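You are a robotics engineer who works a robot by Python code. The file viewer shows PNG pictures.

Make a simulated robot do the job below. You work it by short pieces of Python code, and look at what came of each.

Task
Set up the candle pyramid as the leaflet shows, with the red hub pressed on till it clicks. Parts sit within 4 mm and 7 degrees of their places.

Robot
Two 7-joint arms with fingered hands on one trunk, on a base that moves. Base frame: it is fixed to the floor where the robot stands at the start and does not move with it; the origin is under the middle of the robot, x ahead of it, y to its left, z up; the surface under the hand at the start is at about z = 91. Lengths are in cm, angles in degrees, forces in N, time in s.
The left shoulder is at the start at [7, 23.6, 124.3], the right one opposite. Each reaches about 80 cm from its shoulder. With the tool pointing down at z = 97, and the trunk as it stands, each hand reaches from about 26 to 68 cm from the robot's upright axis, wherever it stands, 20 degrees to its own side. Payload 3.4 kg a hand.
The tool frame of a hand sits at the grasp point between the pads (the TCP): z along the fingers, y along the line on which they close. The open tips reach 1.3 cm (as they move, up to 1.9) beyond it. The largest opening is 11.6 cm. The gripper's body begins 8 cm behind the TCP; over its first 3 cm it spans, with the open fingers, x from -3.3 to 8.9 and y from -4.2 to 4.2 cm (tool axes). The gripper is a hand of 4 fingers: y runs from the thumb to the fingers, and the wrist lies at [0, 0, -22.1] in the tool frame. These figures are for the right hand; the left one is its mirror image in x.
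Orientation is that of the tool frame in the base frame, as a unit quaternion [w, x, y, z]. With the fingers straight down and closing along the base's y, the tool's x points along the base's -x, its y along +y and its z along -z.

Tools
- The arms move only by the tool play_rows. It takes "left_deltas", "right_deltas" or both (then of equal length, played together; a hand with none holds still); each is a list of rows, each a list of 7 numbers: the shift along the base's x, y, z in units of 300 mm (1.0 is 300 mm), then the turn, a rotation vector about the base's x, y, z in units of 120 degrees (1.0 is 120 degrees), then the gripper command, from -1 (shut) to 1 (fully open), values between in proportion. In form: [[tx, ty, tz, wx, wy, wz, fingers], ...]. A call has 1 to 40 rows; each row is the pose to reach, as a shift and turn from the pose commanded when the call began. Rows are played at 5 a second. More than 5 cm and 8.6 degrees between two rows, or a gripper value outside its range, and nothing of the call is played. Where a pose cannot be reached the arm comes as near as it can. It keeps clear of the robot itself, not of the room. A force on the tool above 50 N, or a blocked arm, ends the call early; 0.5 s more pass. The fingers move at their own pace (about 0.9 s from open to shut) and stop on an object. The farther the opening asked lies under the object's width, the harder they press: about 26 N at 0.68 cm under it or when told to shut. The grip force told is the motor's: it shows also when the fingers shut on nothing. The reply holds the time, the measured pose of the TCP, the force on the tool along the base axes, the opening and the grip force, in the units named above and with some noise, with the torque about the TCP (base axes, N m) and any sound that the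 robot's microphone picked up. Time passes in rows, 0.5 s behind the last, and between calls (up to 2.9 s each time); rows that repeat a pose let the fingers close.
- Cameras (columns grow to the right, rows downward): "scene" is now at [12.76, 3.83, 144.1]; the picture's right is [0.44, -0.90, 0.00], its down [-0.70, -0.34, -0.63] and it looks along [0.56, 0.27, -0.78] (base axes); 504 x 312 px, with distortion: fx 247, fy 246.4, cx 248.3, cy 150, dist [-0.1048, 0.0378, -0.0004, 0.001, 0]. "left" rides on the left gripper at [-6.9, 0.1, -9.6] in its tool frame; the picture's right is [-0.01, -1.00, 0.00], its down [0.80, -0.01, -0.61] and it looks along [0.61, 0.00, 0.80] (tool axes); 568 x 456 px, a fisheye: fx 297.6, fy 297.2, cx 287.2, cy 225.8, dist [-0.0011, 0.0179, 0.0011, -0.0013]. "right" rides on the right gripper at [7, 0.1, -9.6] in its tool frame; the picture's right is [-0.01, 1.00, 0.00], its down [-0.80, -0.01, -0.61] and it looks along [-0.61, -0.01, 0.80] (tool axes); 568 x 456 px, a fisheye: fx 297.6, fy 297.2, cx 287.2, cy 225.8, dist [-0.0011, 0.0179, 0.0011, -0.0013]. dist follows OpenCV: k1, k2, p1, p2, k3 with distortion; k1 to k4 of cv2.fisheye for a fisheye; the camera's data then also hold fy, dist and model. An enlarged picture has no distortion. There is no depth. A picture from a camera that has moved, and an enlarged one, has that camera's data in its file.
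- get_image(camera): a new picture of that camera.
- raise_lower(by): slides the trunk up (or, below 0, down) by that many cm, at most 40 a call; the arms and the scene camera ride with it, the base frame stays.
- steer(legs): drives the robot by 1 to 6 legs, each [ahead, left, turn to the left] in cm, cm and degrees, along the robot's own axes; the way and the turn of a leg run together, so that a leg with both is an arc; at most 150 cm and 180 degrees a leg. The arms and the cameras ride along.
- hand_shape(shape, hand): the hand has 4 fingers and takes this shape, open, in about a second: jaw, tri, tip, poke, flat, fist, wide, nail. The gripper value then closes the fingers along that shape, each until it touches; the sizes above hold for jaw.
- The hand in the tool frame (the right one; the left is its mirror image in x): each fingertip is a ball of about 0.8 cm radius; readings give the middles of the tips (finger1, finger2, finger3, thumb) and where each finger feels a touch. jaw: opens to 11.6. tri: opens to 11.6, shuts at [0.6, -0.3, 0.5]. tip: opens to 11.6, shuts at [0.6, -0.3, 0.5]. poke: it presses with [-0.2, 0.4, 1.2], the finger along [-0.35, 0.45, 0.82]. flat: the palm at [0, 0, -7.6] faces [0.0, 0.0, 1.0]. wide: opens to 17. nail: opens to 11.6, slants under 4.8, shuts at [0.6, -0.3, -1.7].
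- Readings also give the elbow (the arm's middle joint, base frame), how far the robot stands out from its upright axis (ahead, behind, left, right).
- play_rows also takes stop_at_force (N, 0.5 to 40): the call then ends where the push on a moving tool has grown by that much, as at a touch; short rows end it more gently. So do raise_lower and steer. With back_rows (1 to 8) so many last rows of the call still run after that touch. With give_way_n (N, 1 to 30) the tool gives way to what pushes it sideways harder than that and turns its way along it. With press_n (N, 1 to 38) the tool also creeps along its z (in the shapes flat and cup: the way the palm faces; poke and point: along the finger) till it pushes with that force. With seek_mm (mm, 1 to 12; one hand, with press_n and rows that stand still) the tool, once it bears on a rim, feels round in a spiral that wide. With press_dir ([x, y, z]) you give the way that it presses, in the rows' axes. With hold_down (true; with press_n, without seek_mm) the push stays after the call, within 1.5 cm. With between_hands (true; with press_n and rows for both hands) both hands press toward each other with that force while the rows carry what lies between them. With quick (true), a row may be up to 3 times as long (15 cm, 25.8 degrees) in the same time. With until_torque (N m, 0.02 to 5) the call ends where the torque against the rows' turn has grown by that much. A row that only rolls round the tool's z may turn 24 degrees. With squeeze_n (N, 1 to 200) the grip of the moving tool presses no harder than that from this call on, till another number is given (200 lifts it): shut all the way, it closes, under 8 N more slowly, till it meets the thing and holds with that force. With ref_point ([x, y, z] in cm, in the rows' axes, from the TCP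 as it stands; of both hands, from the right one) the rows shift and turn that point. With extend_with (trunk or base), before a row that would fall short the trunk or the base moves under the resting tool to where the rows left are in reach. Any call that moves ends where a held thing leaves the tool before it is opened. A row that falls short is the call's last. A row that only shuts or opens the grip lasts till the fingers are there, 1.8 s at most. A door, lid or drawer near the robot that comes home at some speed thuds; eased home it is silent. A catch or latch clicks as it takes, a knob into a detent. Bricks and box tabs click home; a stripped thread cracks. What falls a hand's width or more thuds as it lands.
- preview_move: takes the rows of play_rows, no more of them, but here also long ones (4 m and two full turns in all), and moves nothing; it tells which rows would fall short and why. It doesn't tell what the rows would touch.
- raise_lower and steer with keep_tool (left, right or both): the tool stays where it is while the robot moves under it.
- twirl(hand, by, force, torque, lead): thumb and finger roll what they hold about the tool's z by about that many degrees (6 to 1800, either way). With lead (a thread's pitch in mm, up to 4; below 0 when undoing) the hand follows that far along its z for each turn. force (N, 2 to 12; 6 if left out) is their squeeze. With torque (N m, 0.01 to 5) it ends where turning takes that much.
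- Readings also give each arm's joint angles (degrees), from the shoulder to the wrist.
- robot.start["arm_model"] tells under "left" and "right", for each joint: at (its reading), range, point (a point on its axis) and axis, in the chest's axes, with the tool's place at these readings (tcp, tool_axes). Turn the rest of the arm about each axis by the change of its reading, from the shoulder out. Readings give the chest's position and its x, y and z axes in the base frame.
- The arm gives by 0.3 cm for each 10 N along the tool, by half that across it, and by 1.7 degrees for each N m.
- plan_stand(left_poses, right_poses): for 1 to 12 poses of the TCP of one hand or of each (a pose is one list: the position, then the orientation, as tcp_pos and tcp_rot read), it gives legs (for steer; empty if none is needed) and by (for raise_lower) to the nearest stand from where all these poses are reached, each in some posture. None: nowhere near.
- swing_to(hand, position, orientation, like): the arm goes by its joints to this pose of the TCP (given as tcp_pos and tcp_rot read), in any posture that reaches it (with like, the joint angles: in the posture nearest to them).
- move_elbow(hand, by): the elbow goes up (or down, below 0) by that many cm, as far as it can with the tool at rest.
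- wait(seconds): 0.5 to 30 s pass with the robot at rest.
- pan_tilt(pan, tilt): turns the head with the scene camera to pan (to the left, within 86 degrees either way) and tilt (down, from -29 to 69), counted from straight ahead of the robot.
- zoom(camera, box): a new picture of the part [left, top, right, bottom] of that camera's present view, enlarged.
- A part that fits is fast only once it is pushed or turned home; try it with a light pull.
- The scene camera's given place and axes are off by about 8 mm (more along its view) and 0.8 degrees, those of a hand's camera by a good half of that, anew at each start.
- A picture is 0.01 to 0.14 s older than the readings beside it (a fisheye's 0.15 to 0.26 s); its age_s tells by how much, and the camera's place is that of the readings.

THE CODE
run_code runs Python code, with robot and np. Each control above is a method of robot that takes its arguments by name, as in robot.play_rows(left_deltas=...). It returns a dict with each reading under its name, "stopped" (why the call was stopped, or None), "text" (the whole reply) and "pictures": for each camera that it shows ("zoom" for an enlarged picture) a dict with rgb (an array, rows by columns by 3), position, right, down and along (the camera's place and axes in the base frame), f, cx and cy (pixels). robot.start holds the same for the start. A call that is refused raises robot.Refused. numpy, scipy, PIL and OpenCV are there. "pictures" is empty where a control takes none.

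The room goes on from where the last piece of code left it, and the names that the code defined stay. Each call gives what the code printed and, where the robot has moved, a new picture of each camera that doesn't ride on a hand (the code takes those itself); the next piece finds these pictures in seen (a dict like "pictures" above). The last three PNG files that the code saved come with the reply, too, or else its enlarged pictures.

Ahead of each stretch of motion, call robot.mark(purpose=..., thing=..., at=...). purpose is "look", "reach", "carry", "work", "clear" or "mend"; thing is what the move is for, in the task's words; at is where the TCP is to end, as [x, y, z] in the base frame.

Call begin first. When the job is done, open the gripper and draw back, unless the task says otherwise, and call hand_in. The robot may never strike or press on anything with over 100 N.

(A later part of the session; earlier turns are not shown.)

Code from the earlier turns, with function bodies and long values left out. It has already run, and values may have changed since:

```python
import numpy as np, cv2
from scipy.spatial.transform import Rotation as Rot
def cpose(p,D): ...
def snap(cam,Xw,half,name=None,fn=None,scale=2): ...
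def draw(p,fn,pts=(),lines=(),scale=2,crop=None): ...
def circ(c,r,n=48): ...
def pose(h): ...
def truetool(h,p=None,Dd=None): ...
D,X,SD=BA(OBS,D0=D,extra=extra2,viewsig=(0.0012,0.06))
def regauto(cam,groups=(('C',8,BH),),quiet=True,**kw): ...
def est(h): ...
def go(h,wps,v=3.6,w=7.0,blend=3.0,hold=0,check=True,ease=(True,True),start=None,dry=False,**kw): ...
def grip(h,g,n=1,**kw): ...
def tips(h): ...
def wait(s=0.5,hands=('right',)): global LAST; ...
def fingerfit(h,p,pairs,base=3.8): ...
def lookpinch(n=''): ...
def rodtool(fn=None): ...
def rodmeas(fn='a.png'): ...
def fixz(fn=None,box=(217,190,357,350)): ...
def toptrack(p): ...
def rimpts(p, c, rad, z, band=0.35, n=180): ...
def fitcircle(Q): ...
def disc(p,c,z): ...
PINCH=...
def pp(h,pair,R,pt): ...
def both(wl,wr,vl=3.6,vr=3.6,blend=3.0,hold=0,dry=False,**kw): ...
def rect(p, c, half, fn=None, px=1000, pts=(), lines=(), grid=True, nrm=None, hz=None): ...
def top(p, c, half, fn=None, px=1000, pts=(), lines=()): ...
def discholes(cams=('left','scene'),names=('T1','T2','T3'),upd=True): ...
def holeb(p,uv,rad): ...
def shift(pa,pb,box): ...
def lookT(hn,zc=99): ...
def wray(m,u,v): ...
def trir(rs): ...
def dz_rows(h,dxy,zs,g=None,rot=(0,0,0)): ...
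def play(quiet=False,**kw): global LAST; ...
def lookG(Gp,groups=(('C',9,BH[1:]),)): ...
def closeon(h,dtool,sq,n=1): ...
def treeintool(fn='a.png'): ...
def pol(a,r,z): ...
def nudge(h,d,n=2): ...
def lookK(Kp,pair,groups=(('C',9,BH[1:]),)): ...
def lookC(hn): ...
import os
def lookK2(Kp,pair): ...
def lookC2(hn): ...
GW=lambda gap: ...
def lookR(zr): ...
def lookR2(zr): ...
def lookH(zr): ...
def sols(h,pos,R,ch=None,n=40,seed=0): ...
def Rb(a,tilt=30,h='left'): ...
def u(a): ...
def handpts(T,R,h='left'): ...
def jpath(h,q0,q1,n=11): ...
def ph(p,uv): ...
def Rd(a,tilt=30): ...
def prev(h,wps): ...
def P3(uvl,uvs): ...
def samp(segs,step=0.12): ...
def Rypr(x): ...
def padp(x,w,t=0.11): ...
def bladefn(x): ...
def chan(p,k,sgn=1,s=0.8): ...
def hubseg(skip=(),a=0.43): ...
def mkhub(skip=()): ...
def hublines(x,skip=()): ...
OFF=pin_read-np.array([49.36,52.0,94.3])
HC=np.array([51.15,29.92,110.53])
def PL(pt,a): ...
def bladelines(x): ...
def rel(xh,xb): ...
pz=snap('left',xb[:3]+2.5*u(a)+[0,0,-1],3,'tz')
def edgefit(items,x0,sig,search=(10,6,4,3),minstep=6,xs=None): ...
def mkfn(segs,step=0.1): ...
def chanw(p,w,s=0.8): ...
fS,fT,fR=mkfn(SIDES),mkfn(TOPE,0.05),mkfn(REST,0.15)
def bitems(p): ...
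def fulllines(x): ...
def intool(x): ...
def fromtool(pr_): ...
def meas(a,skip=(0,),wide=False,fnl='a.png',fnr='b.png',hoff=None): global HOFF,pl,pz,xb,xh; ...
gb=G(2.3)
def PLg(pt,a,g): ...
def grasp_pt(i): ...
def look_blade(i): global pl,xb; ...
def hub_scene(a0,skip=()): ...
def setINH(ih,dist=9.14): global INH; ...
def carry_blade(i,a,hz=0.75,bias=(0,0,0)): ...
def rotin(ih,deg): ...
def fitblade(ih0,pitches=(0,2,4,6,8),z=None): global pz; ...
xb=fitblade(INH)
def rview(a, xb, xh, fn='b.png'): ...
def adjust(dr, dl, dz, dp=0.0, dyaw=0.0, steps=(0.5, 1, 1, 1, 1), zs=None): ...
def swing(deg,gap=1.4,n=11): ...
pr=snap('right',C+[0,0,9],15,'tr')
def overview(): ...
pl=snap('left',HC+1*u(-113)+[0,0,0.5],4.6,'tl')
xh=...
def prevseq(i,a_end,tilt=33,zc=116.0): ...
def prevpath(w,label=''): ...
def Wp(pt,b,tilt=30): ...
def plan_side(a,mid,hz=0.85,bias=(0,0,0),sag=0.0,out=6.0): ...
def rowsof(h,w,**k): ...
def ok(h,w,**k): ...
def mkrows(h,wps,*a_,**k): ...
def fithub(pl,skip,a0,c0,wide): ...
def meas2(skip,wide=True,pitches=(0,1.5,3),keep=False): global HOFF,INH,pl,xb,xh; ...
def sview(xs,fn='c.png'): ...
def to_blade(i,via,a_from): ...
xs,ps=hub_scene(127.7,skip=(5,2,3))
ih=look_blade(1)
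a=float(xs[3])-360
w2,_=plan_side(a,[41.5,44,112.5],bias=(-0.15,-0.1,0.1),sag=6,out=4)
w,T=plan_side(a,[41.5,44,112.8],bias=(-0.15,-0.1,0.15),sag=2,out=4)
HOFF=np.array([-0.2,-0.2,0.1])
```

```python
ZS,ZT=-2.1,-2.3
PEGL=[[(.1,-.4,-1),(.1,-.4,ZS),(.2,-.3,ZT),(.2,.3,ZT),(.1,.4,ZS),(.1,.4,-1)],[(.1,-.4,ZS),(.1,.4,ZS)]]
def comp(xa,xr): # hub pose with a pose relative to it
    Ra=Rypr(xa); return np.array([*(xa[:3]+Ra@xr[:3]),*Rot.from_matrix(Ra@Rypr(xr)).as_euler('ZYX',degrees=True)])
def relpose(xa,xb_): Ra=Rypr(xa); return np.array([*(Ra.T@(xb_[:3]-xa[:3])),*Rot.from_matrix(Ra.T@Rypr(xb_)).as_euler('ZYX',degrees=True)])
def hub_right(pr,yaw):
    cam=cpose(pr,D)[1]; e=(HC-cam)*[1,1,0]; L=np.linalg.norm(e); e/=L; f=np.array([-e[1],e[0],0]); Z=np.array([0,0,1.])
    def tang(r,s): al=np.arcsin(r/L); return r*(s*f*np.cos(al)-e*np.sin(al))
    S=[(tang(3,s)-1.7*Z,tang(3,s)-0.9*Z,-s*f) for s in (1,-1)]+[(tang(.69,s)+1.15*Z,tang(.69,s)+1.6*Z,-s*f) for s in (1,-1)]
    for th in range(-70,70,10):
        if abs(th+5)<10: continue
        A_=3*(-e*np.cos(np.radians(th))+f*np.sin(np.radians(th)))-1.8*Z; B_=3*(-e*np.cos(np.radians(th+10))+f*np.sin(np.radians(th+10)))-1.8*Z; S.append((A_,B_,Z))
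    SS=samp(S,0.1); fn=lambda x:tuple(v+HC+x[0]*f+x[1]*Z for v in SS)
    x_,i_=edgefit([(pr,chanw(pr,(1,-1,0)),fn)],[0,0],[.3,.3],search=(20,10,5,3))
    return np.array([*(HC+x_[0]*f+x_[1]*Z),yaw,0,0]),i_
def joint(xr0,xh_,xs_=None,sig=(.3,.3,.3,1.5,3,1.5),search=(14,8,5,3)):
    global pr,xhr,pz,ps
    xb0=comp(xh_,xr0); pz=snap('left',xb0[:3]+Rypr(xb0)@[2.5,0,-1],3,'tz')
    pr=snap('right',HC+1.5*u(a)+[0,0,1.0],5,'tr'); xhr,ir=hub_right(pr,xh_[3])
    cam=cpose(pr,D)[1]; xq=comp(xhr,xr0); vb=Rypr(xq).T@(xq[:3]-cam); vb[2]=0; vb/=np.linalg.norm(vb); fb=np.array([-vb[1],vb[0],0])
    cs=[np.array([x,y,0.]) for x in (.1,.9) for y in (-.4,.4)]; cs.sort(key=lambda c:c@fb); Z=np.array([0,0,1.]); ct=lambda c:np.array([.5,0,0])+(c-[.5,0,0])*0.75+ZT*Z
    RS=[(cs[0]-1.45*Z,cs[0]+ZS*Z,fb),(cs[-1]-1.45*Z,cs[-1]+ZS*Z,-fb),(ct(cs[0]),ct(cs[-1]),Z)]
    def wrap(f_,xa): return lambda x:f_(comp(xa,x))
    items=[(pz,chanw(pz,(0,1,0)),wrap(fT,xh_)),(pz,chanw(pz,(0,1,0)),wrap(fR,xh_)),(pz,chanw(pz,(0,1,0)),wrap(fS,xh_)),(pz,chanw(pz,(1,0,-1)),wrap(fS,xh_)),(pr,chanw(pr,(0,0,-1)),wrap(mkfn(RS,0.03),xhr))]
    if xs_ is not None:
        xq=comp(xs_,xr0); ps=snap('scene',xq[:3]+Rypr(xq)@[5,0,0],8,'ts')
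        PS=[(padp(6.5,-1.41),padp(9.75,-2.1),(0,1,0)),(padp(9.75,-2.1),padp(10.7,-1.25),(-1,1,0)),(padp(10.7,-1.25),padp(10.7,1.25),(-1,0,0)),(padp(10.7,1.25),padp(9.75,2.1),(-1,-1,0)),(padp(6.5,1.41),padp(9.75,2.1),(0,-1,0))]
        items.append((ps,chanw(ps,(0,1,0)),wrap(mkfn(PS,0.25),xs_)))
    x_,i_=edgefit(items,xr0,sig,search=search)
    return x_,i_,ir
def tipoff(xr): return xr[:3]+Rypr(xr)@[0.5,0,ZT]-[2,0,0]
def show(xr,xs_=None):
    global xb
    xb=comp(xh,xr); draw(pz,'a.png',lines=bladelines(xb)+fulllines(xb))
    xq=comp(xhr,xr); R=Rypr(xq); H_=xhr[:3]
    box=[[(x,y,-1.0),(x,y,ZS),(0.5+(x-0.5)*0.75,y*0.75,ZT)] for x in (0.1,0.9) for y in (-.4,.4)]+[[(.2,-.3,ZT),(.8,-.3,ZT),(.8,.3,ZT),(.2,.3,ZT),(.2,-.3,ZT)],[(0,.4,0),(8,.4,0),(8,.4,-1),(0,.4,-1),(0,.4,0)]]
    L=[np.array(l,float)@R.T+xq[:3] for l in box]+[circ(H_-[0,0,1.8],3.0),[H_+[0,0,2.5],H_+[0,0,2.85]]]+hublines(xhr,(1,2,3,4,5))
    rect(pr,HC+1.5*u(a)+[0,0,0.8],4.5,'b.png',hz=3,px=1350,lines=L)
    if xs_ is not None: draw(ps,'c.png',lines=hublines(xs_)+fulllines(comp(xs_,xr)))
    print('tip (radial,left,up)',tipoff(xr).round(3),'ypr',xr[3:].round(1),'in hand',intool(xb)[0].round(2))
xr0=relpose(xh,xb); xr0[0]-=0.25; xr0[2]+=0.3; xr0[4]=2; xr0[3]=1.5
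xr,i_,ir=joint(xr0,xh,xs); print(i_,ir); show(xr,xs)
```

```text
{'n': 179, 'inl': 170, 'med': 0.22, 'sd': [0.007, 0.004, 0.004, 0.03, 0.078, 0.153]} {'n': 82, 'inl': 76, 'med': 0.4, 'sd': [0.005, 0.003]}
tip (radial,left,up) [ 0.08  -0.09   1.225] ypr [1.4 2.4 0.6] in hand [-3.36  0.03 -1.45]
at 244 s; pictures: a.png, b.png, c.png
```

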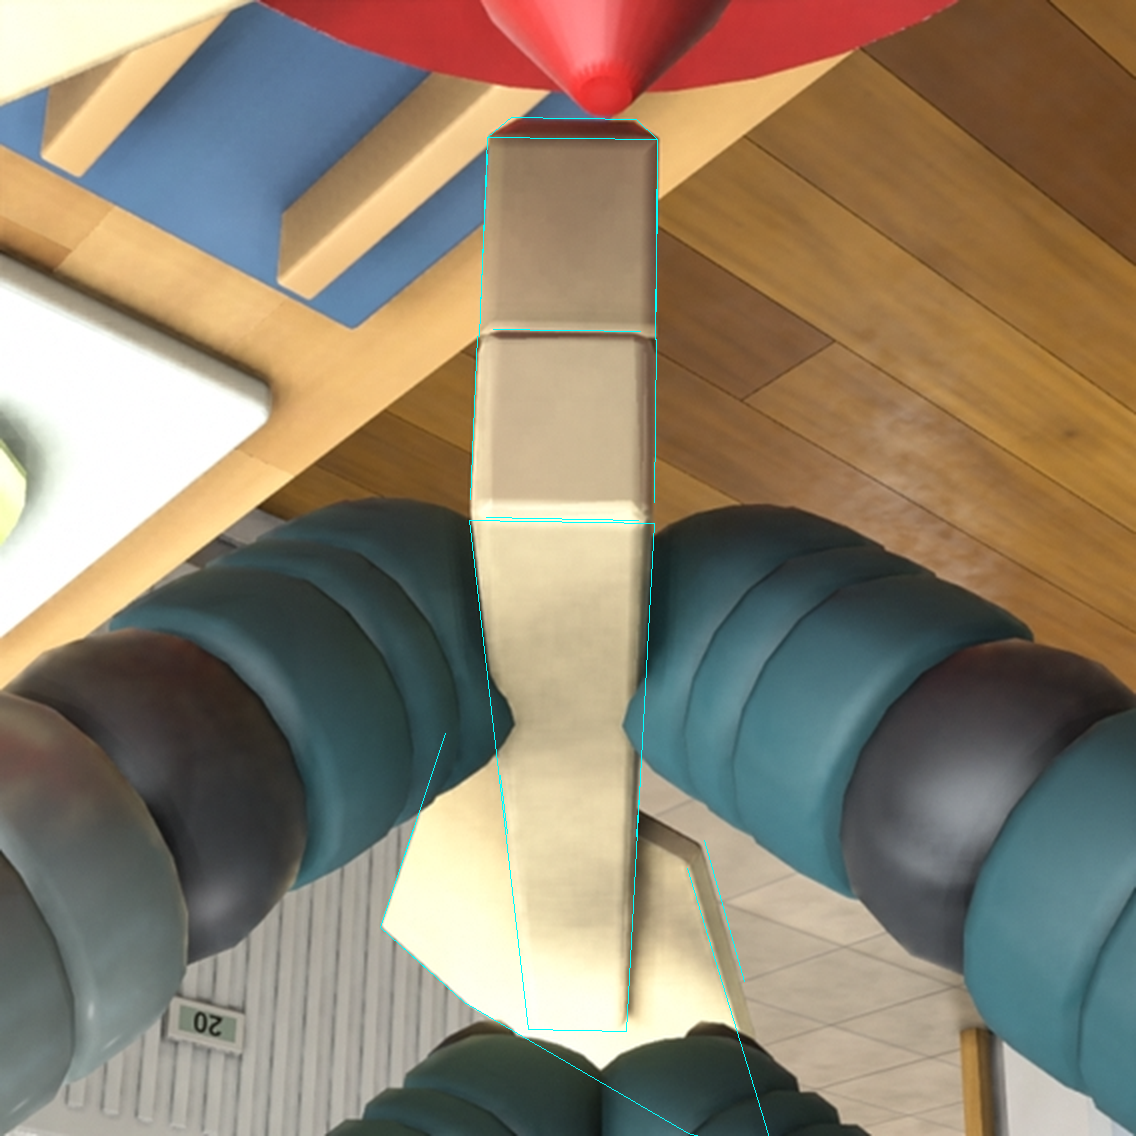

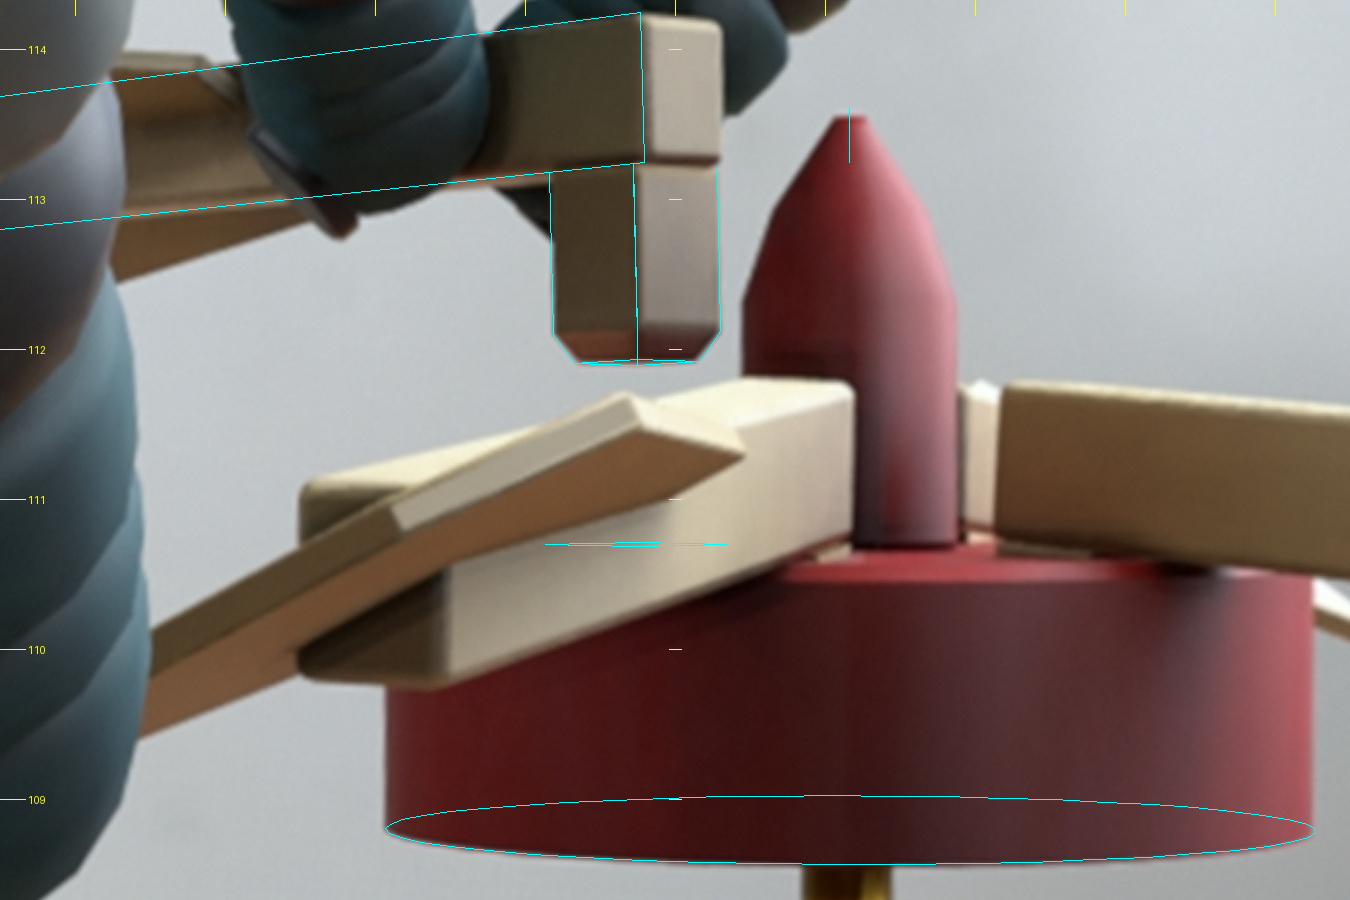

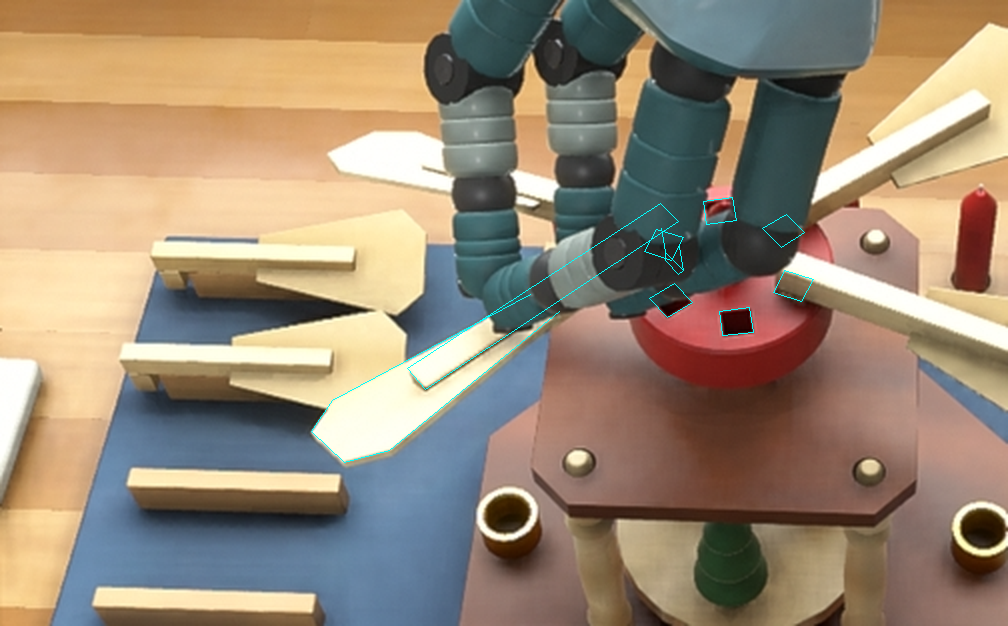

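```python
def rimfn():
    S=[]; Z=np.array([0,0,1.])
    for th in list(range(-115,115,5)):
        m_=(th+2.5+30)%60-30
        if abs(m_)<17: continue
        S.append((2.985*u(th)-0.09*Z,2.985*u(th+5)-0.09*Z,-u(th+2.5)))
    return mkfn(S,0.05)
fRim=rimfn()
def fitrim(pl,c0,yaw):
    return edgefit([(pl,chanw(pl,(1,-1,0)),fRim)],[*c0,yaw,0.1,0],[.4,.4,.3,.01,.05,.05],search=(24,14,8,4,2))
xq,iq=fitrim(pl,xh[:3]+[0.1,0.1,0.05],xh[3]); print('rim-only minus holes',(Rypr(xh).T@(xq[:3]-xh[:3])).round(3),iq)
INH=intool(xb)
def adjust(dr,dl,dz,dp=0.0,dyaw=0.0,steps=(0.5,1,1,1,1),zs=None):
    t,R=truetool('left'); x_=fromtool(INH); tip=x_[:3]+Rypr(x_)@[0.5,0,ZT]; rows=[]
    for k,s in enumerate(steps):
        rv=(u(a+90)*dp+np.array([0,0,dyaw]))*s; Rq=Rot.from_rotvec(rv,degrees=True).as_matrix()
        d=(dr*u(a)+dl*u(a+90))*s+[0,0,dz*s if zs is None else zs[k]]+(Rq-np.eye(3))@(t-tip)
        rows.append([*(d/30),*(rv/120),-1])
    return play(left_deltas=rows)
def meas3(skip,xs_=None,refit=True,rim=False):
    global xh,pl,HOFF,xr
    xb0=fromtool(INH); pl=snap('left',(xb0[:3]+HC+HOFF)/2+[0,0,-0.6],4.6,'tl')
    xq,iq=fitrim(pl,HC+HOFF,a)
    if rim: xh=xq.copy(); xh[:3]-=Rypr(xq)@RIMB; i1=iq
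    else: xh,i1=fithub(pl,skip,a,HC+HOFF,True); print('rim-only minus holes',(Rypr(xh).T@(xq[:3]-xh[:3])).round(3),iq['inl'],iq['n'])
    HOFF=xh[:3]-HC; xr0=relpose(xh,xb0); print('hub',xh.round(2).tolist(),i1['inl'],i1['n'],'| as held: tip',tipoff(xr0).round(3),xr0[3:].round(1))
    xr,i_,ir=joint(xr0,xh,xs_,sig=(.05,.05,.05,.7,1.5,.7) if refit else (1e-3,)*6,search=(6,4,3)); print(i_['inl'],i_['n']); show(xr,xs_)
r=adjust(-0.08,0.09,-0.88,dp=-1.5,dyaw=-1.2)
meas3((0,2,3,5),xs)
```

```text
rim-only minus holes [-0.029 -0.004  0.027] {'n': 105, 'inl': 101, 'med': 0.2, 'sd': [0.007, 0.01, 0.01, 0.01, 0.05, 0.049]}
  left read-cmd [-0.    0.08  0.03]
t=245.1 stop=None
 left pos [47.98, 33.73, 113.97] z [-0.331  0.44  -0.835] x [-0.507  0.663  0.551] F [0.4, 0.6, 0.8] T [-0.02, 0.03, 0.01] gap 0.32 grip 9.9 q [106.4, 0.9, -114.2, 71.8, -60.0, 106.4, -79.0]
 extra: left_mean force: [0.22, -0.08, -0.23] | left_touch: [[-1.92, 0.58, 0.37], -, -, [-1.89, -0.2, 0.45]] | right_mean force: [-0.01, -0.05, 0.19] | left joints allow a turn about the tool's z of: [90.0, -270.0]
 chest [6.4, 27.72, 133.32] base [6.1, 28.01, -0.3]
rim-only minus holes [-0.013 -0.011  0.014] 93 99
hub [50.99, 29.62, 110.77, -231.97, 0.07, 0.09] 56 56 | as held: tip [-0.052 -0.034  0.326] [0.1 1.2 0.4]
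120 138
tip (radial,left,up) [-0.046 -0.023  0.3  ] ypr [0.  1.  0.7] in hand [-3.37  0.03 -1.43]
at 245 s; pictures: scene, a.png, b.png, c.png
```

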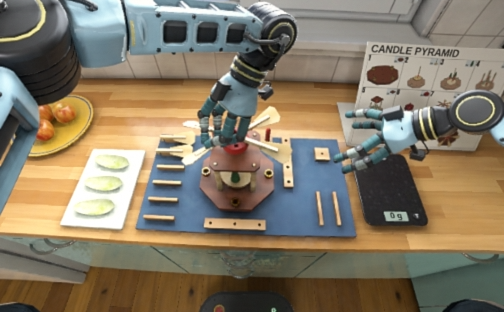

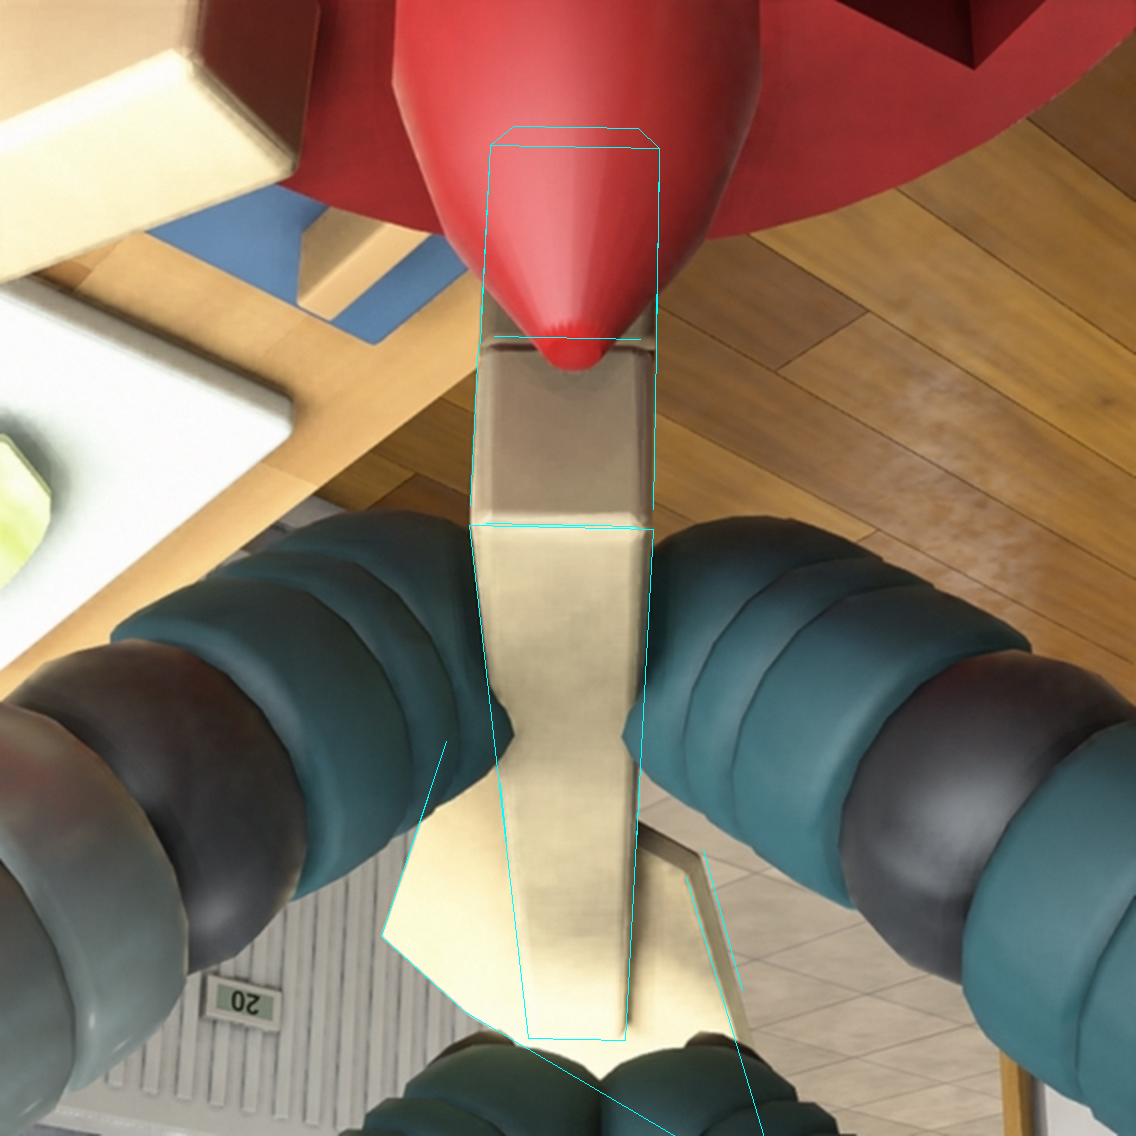

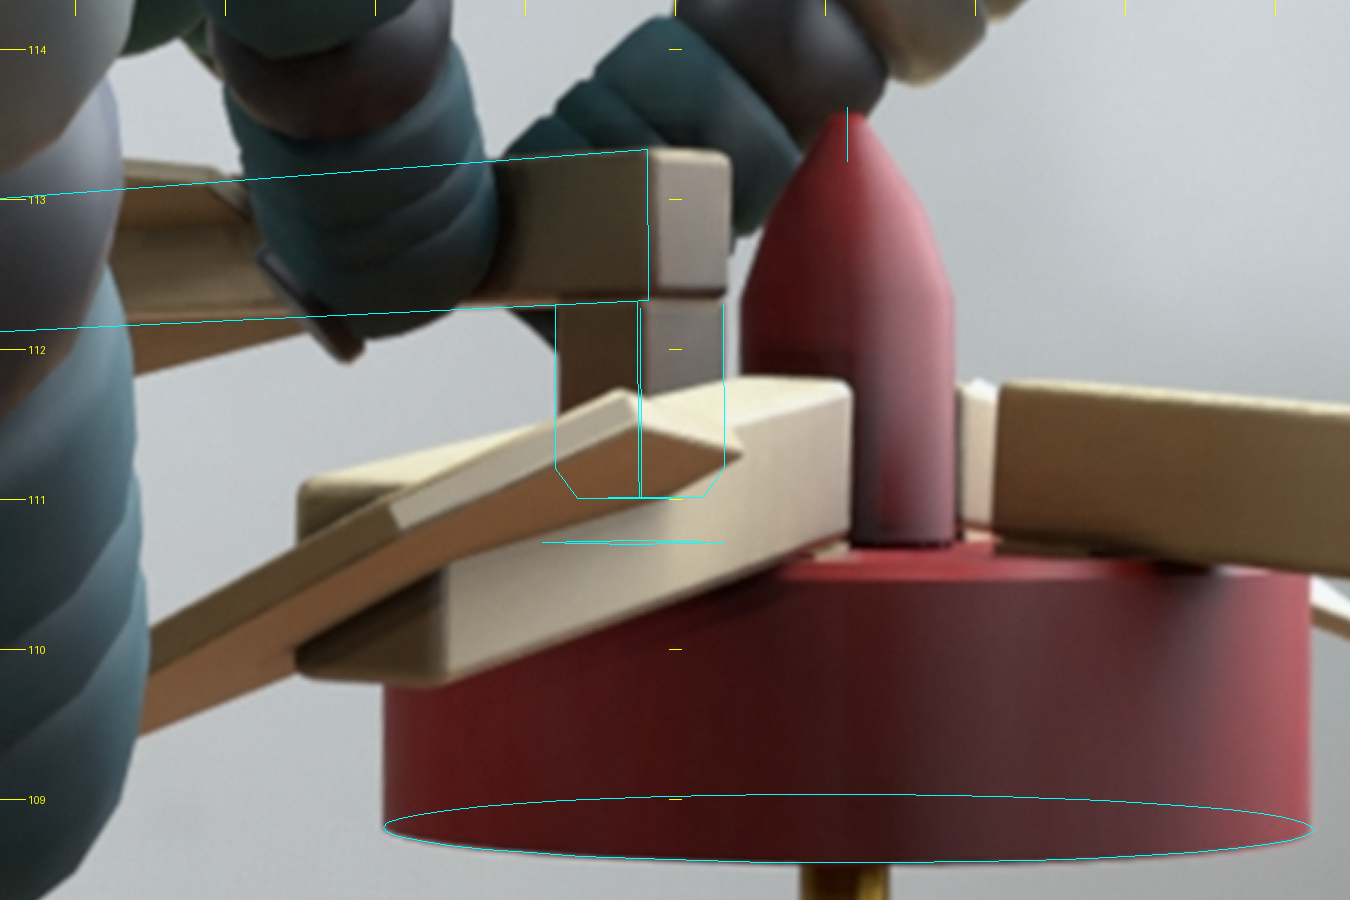

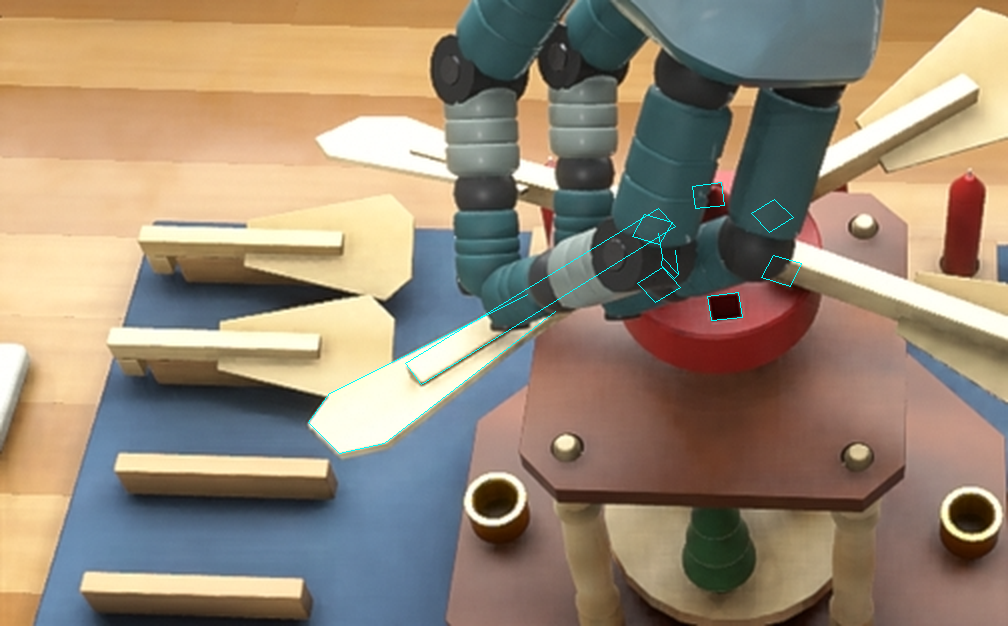

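```python
RIMB=np.array([-0.02,-0.007,0.02])
r=adjust(0.04,0.03,0,steps=(1,1,1,1,1,1,1),zs=(-0.3,-0.6,-0.9,-1.25,-1.56,-1.56,-1.56))
meas3((0,2,3,5),xs,refit=False); os.remove('a.png')
```

```text
left read-cmd [-0.03 -0.   -0.01]
t=246.6 stop=None
 left pos [47.91, 33.66, 112.37] z [-0.331  0.44  -0.835] x [-0.507  0.663  0.551] F [-0.6, 0.0, 0.1] T [-0.03, -0.02, 0.0] gap 0.32 grip 10.1 q [104.8, 0.6, -114.9, 71.6, -61.0, 105.0, -78.8]
 extra: left_mean force: [0.14, 0.08, -0.26] | left_touch: [[-1.93, 0.53, 0.42], -, -, [-1.95, -0.2, 0.39]] | right_mean force: [0.17, -0.07, -0.67] | left joints allow a turn about the tool's z of: [90.0, -260.0]
 chest [6.41, 27.7, 133.32] base [6.1, 28.01, -0.3]
rim-only minus holes [-0.006 -0.005  0.016] 83 92
hub [50.87, 29.59, 110.61, -232.09, 0.05, 0.14] 54 56 | as held: tip [-0.037 -0.014 -1.176] [0.1 1.1 0.5]
86 95
tip (radial,left,up) [-0.037 -0.014 -1.176] ypr [0.1 1.1 0.5] in hand [-3.36  0.03 -1.45]
at 247 s; pictures: scene, b.png, c.png
```

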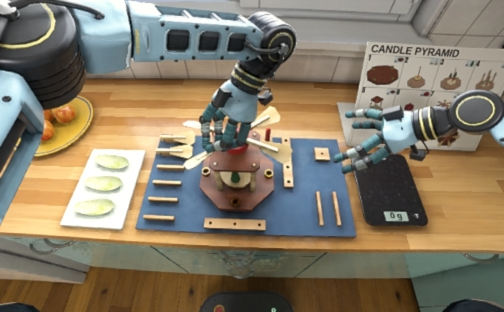

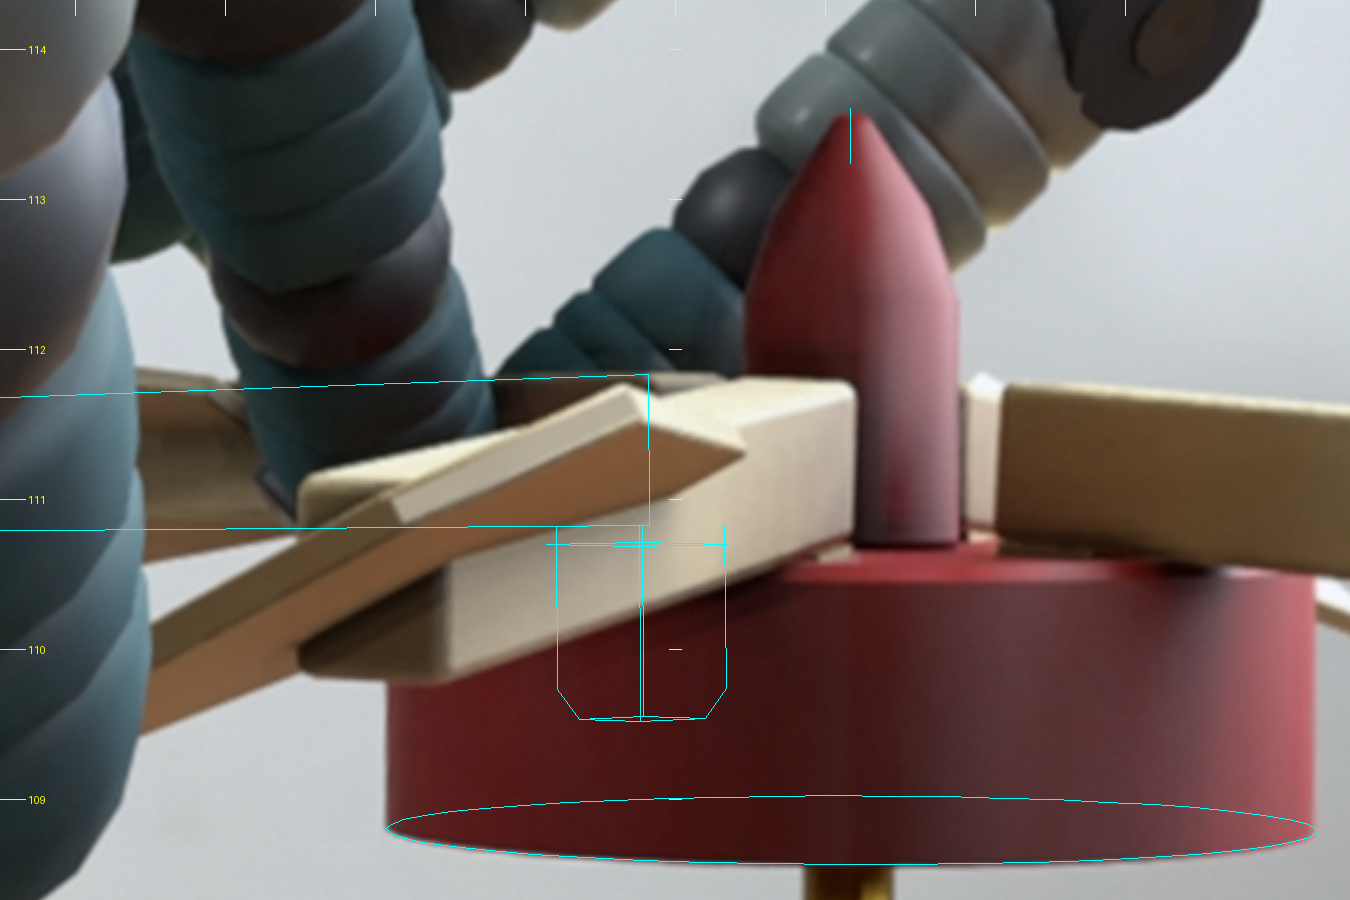

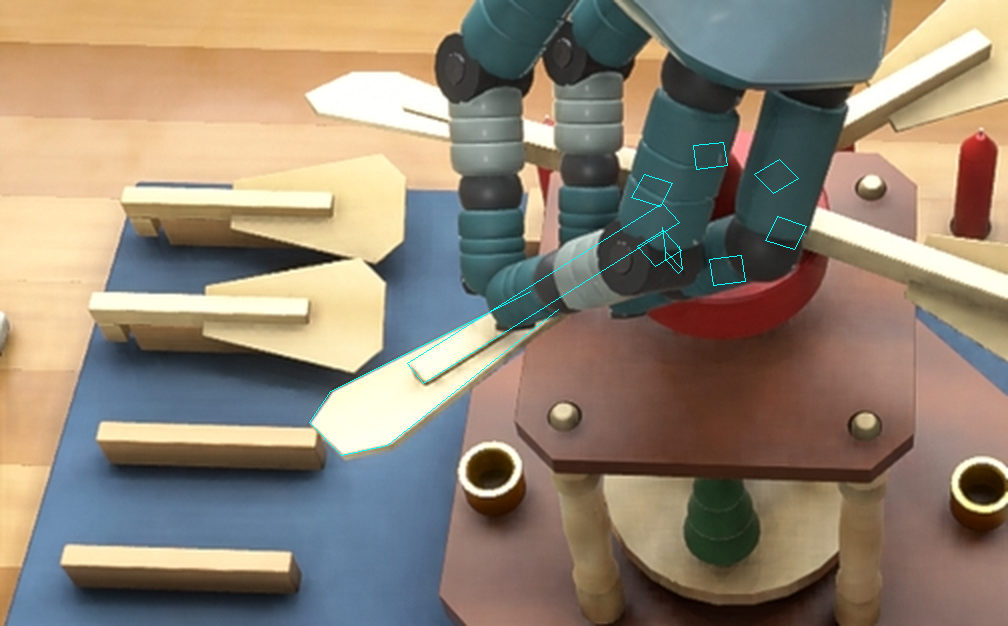

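```python
import inspect
r=to_blade(5,[52,47,114.8],a)
ih=look_blade(5)
xs,ps=hub_scene(7.8,skip=(1,2,4,5))
```

```text
left read-cmd [-0.04 -0.   -0.  ]
t=247.7 stop=None
 left pos [47.9, 33.66, 112.38] z [-0.331  0.44  -0.835] x [-0.507  0.663  0.551] F [-0.3, 0.1, 0.3] T [0.01, 0.04, 0.01] gap 2.47 grip 0.0 q [104.8, 0.6, -114.9, 71.6, -61.0, 105.0, -78.8]
 extra: left_mean force: [0.38, -0.07, -0.2] | right_mean force: [0.35, -0.05, -0.08] | left joints allow a turn about the tool's z of: [90.0, -260.0]
 chest [6.4, 27.7, 133.32] base [6.1, 28.01, -0.3]
  left read-cmd [-0.01  0.06 -0.  ]
t=253.9 stop=None
 left pos [59.18, 50.31, 95.57] z [-0.024 -0.502 -0.865] x [-0.046 -0.863  0.502] F [0.6, 1.1, 0.1] T [-0.02, 0.04, 0.0] gap 2.46 grip 0.1 q [87.1, 43.2, -122.7, 68.3, -41.2, 52.5, -2.7]
 extra: left_mean force: [0.13, -0.1, -0.3] | right_mean force: [-0.24, -0.18, -0.15] | left joints allow a turn about the tool's z of: [180.0, -180.0]
 chest [6.32, 27.95, 133.36] base [6.1, 28.01, -0.3]
blade [ 5.923e+01  5.361e+01  9.481e+01 -9.266e+01  1.000e-02  1.800e-01] 95 104 in hand [-3.26  0.05 -1.11] ref [-3.36  0.03 -1.45] ypr in hand [-0.3 -4.3 -0.7]
hub by scene [ 51.13  29.87 110.48   7.75  -0.13  -0.  ] 46 49
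at 254 s; pictures: scene, a.png, b.png
```

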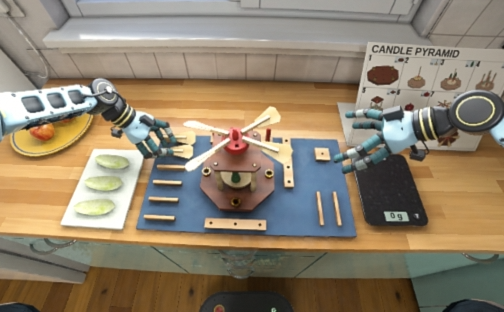

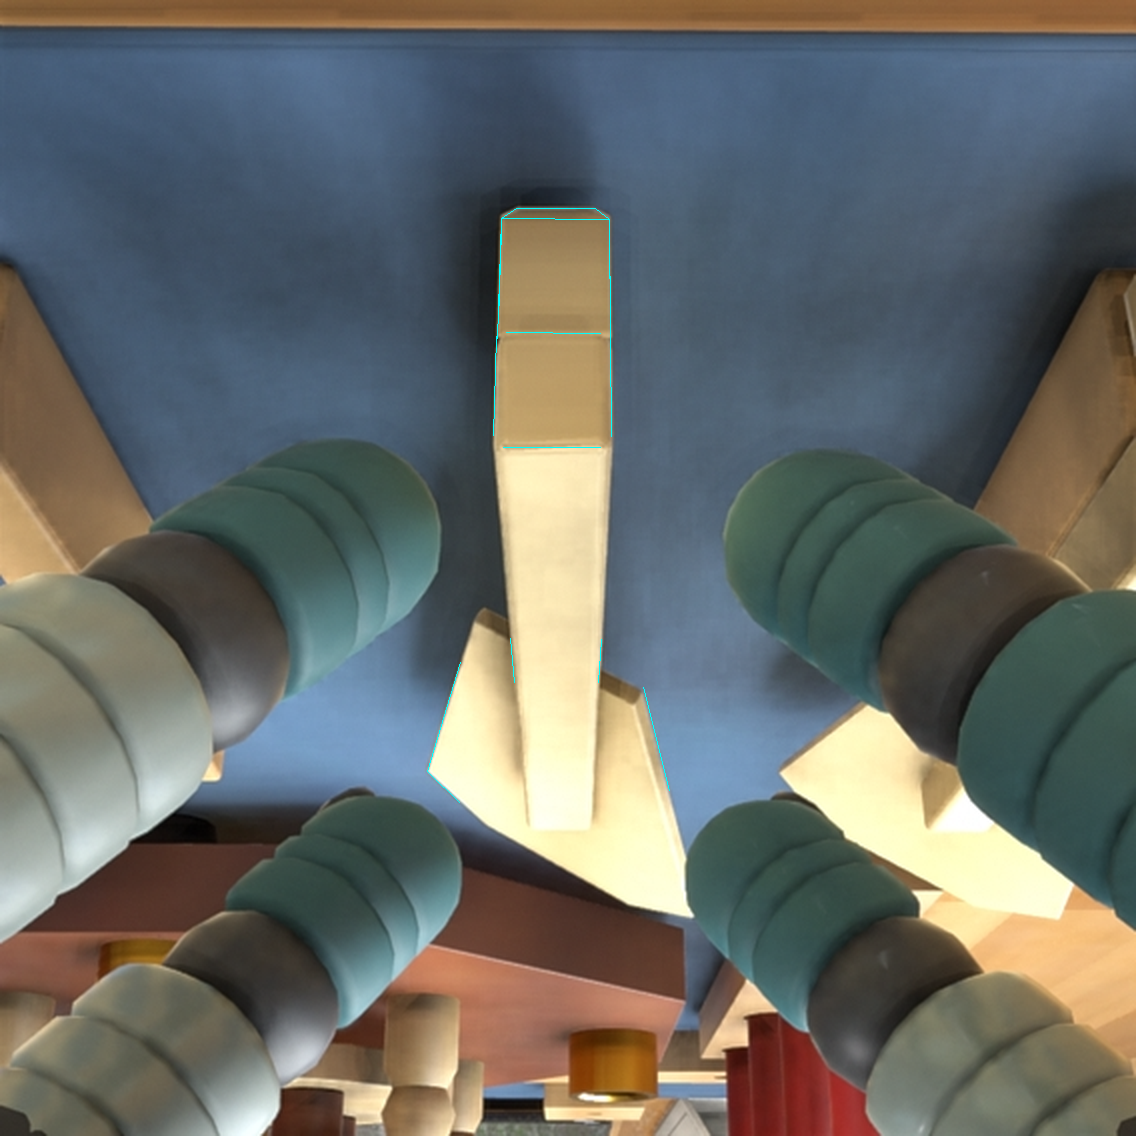

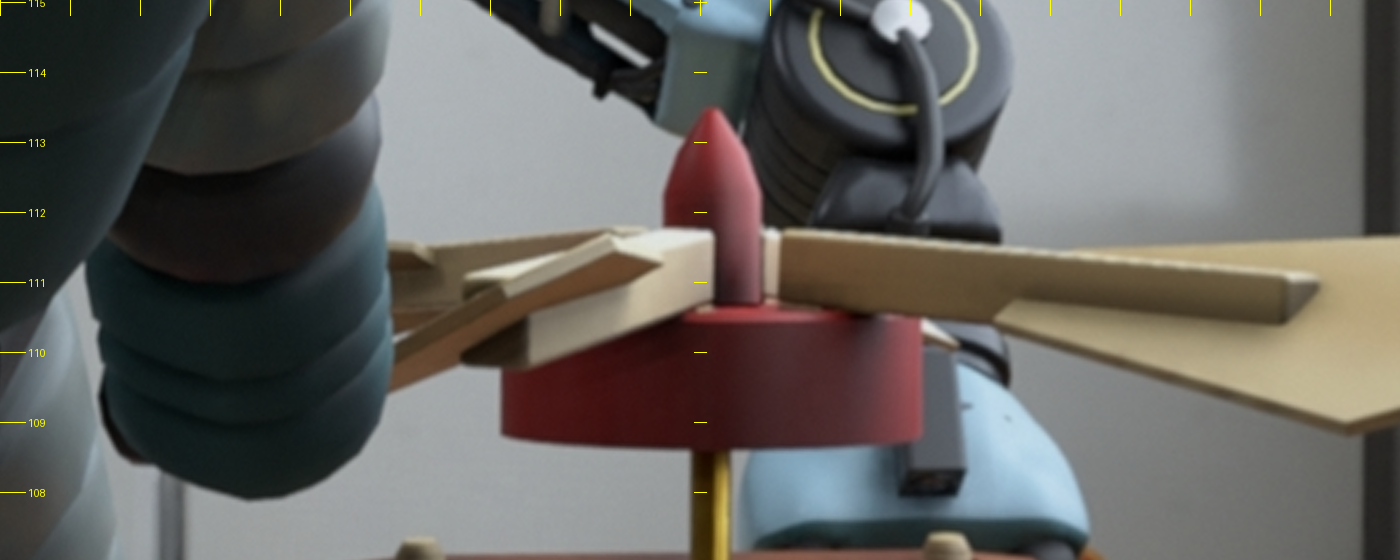

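```python
robot.mark(purpose="reach", thing="blade", at=np.round(pose('left')[0],1).tolist())
r=closeon('left',(0,0,0),10)
ih=look_blade(5); setINH(ih,8.9); print(INH[0])
def plan_top(a,hz=0.85,bias=(0,0,0),sag=0.0,zt=116.2,fr=(0.35,0.65)):
    p0,R0=pose('left'); t,R=truetool('left'); ihs=rotin(INH,sag); tip=ihs[0]+ihs[1]@[0.5,0,-2.2]; Rf=Rd(a,30+sag)
    hole=HC+2*u(a)+[0,0,hz]+np.array(bias); T=hole-Rf@tip+(p0-t)
    pin0=p0+R0@PINCH['left','n']; pin1=T+Rf@PINCH['left','n']
    W=lambda pt,b,tl=30:(pp('left','n',Rd(b,tl),pt),Rd(b,tl),-1)
    da=a+92.6; m1=pin0+(pin1-pin0)*0.12; m2=pin0+(pin1-pin0)*0.42
    return [W(pin0+[0,0,4.5],-92.6),W([m1[0],m1[1]+2,111],-92.6+fr[0]*da),W([m2[0],m2[1]+1,zt],-92.6+fr[1]*da),W([pin1[0],pin1[1],zt],a,30+sag),W(pin1,a,30+sag)],T
w,T=plan_top(7.75,sag=3)
print([np.round(x[0],1).tolist() for x in w]); print(ok('left',w,v=3.0,blend=2.0))
rows=mkrows('left',w,v=3.0,blend=2.0); print(robot.preview_move(left_deltas=rows)['text'])
```

```text
left read-cmd [-0.    0.04 -0.  ]
t=255.3 stop=None
 left pos [59.19, 50.29, 95.57] z [-0.024 -0.502 -0.865] x [-0.046 -0.863  0.502] F [-0.1, 0.2, 0.2] T [0.02, 0.02, 0.0] gap 0.49 grip 5.3 q [87.1, 43.2, -122.7, 68.2, -41.2, 52.5, -2.7]
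 extra: left_mean force: [0.16, 0.07, -0.03] | right_mean force: [0.14, -0.06, -0.07] | left joints allow a turn about the tool's z of: [180.0, -180.0]
 chest [6.33, 27.95, 133.36] base [6.1, 28.01, -0.3]
[[-1.91, 1.15, 0.39], [1.89, 0.84, 0.49], [1.98, -0.7, 0.51], [-1.8, -1.15, 0.47]]
blade [ 5.948e+01  5.366e+01  9.475e+01 -9.451e+01 -1.000e-02 -1.800e-01] 92 104 in hand [-3.37 -0.18 -1.1 ] ref [-3.36  0.03 -1.45] ypr in hand [-2.1 -4.4 -0.9]
[-3.48578472 -0.17425837 -1.38550571]
[[59.2, 50.3, 100.1], [59.5, 49.9, 112.3], [58.7, 43.1, 117.5], [56.4, 30.5, 117.6], [56.4, 30.5, 114.3]]
(20, 'ok')
every row is in reach
left fingertips at the last pose, as now bent (base frame): [[55.2, 29.1, 112.9], [58.3, 30.0, 114.9], [58.1, 31.4, 114.9], [55.0, 31.5, 112.9]]
at 255 s; pictures: scene, a.png, b.png
```

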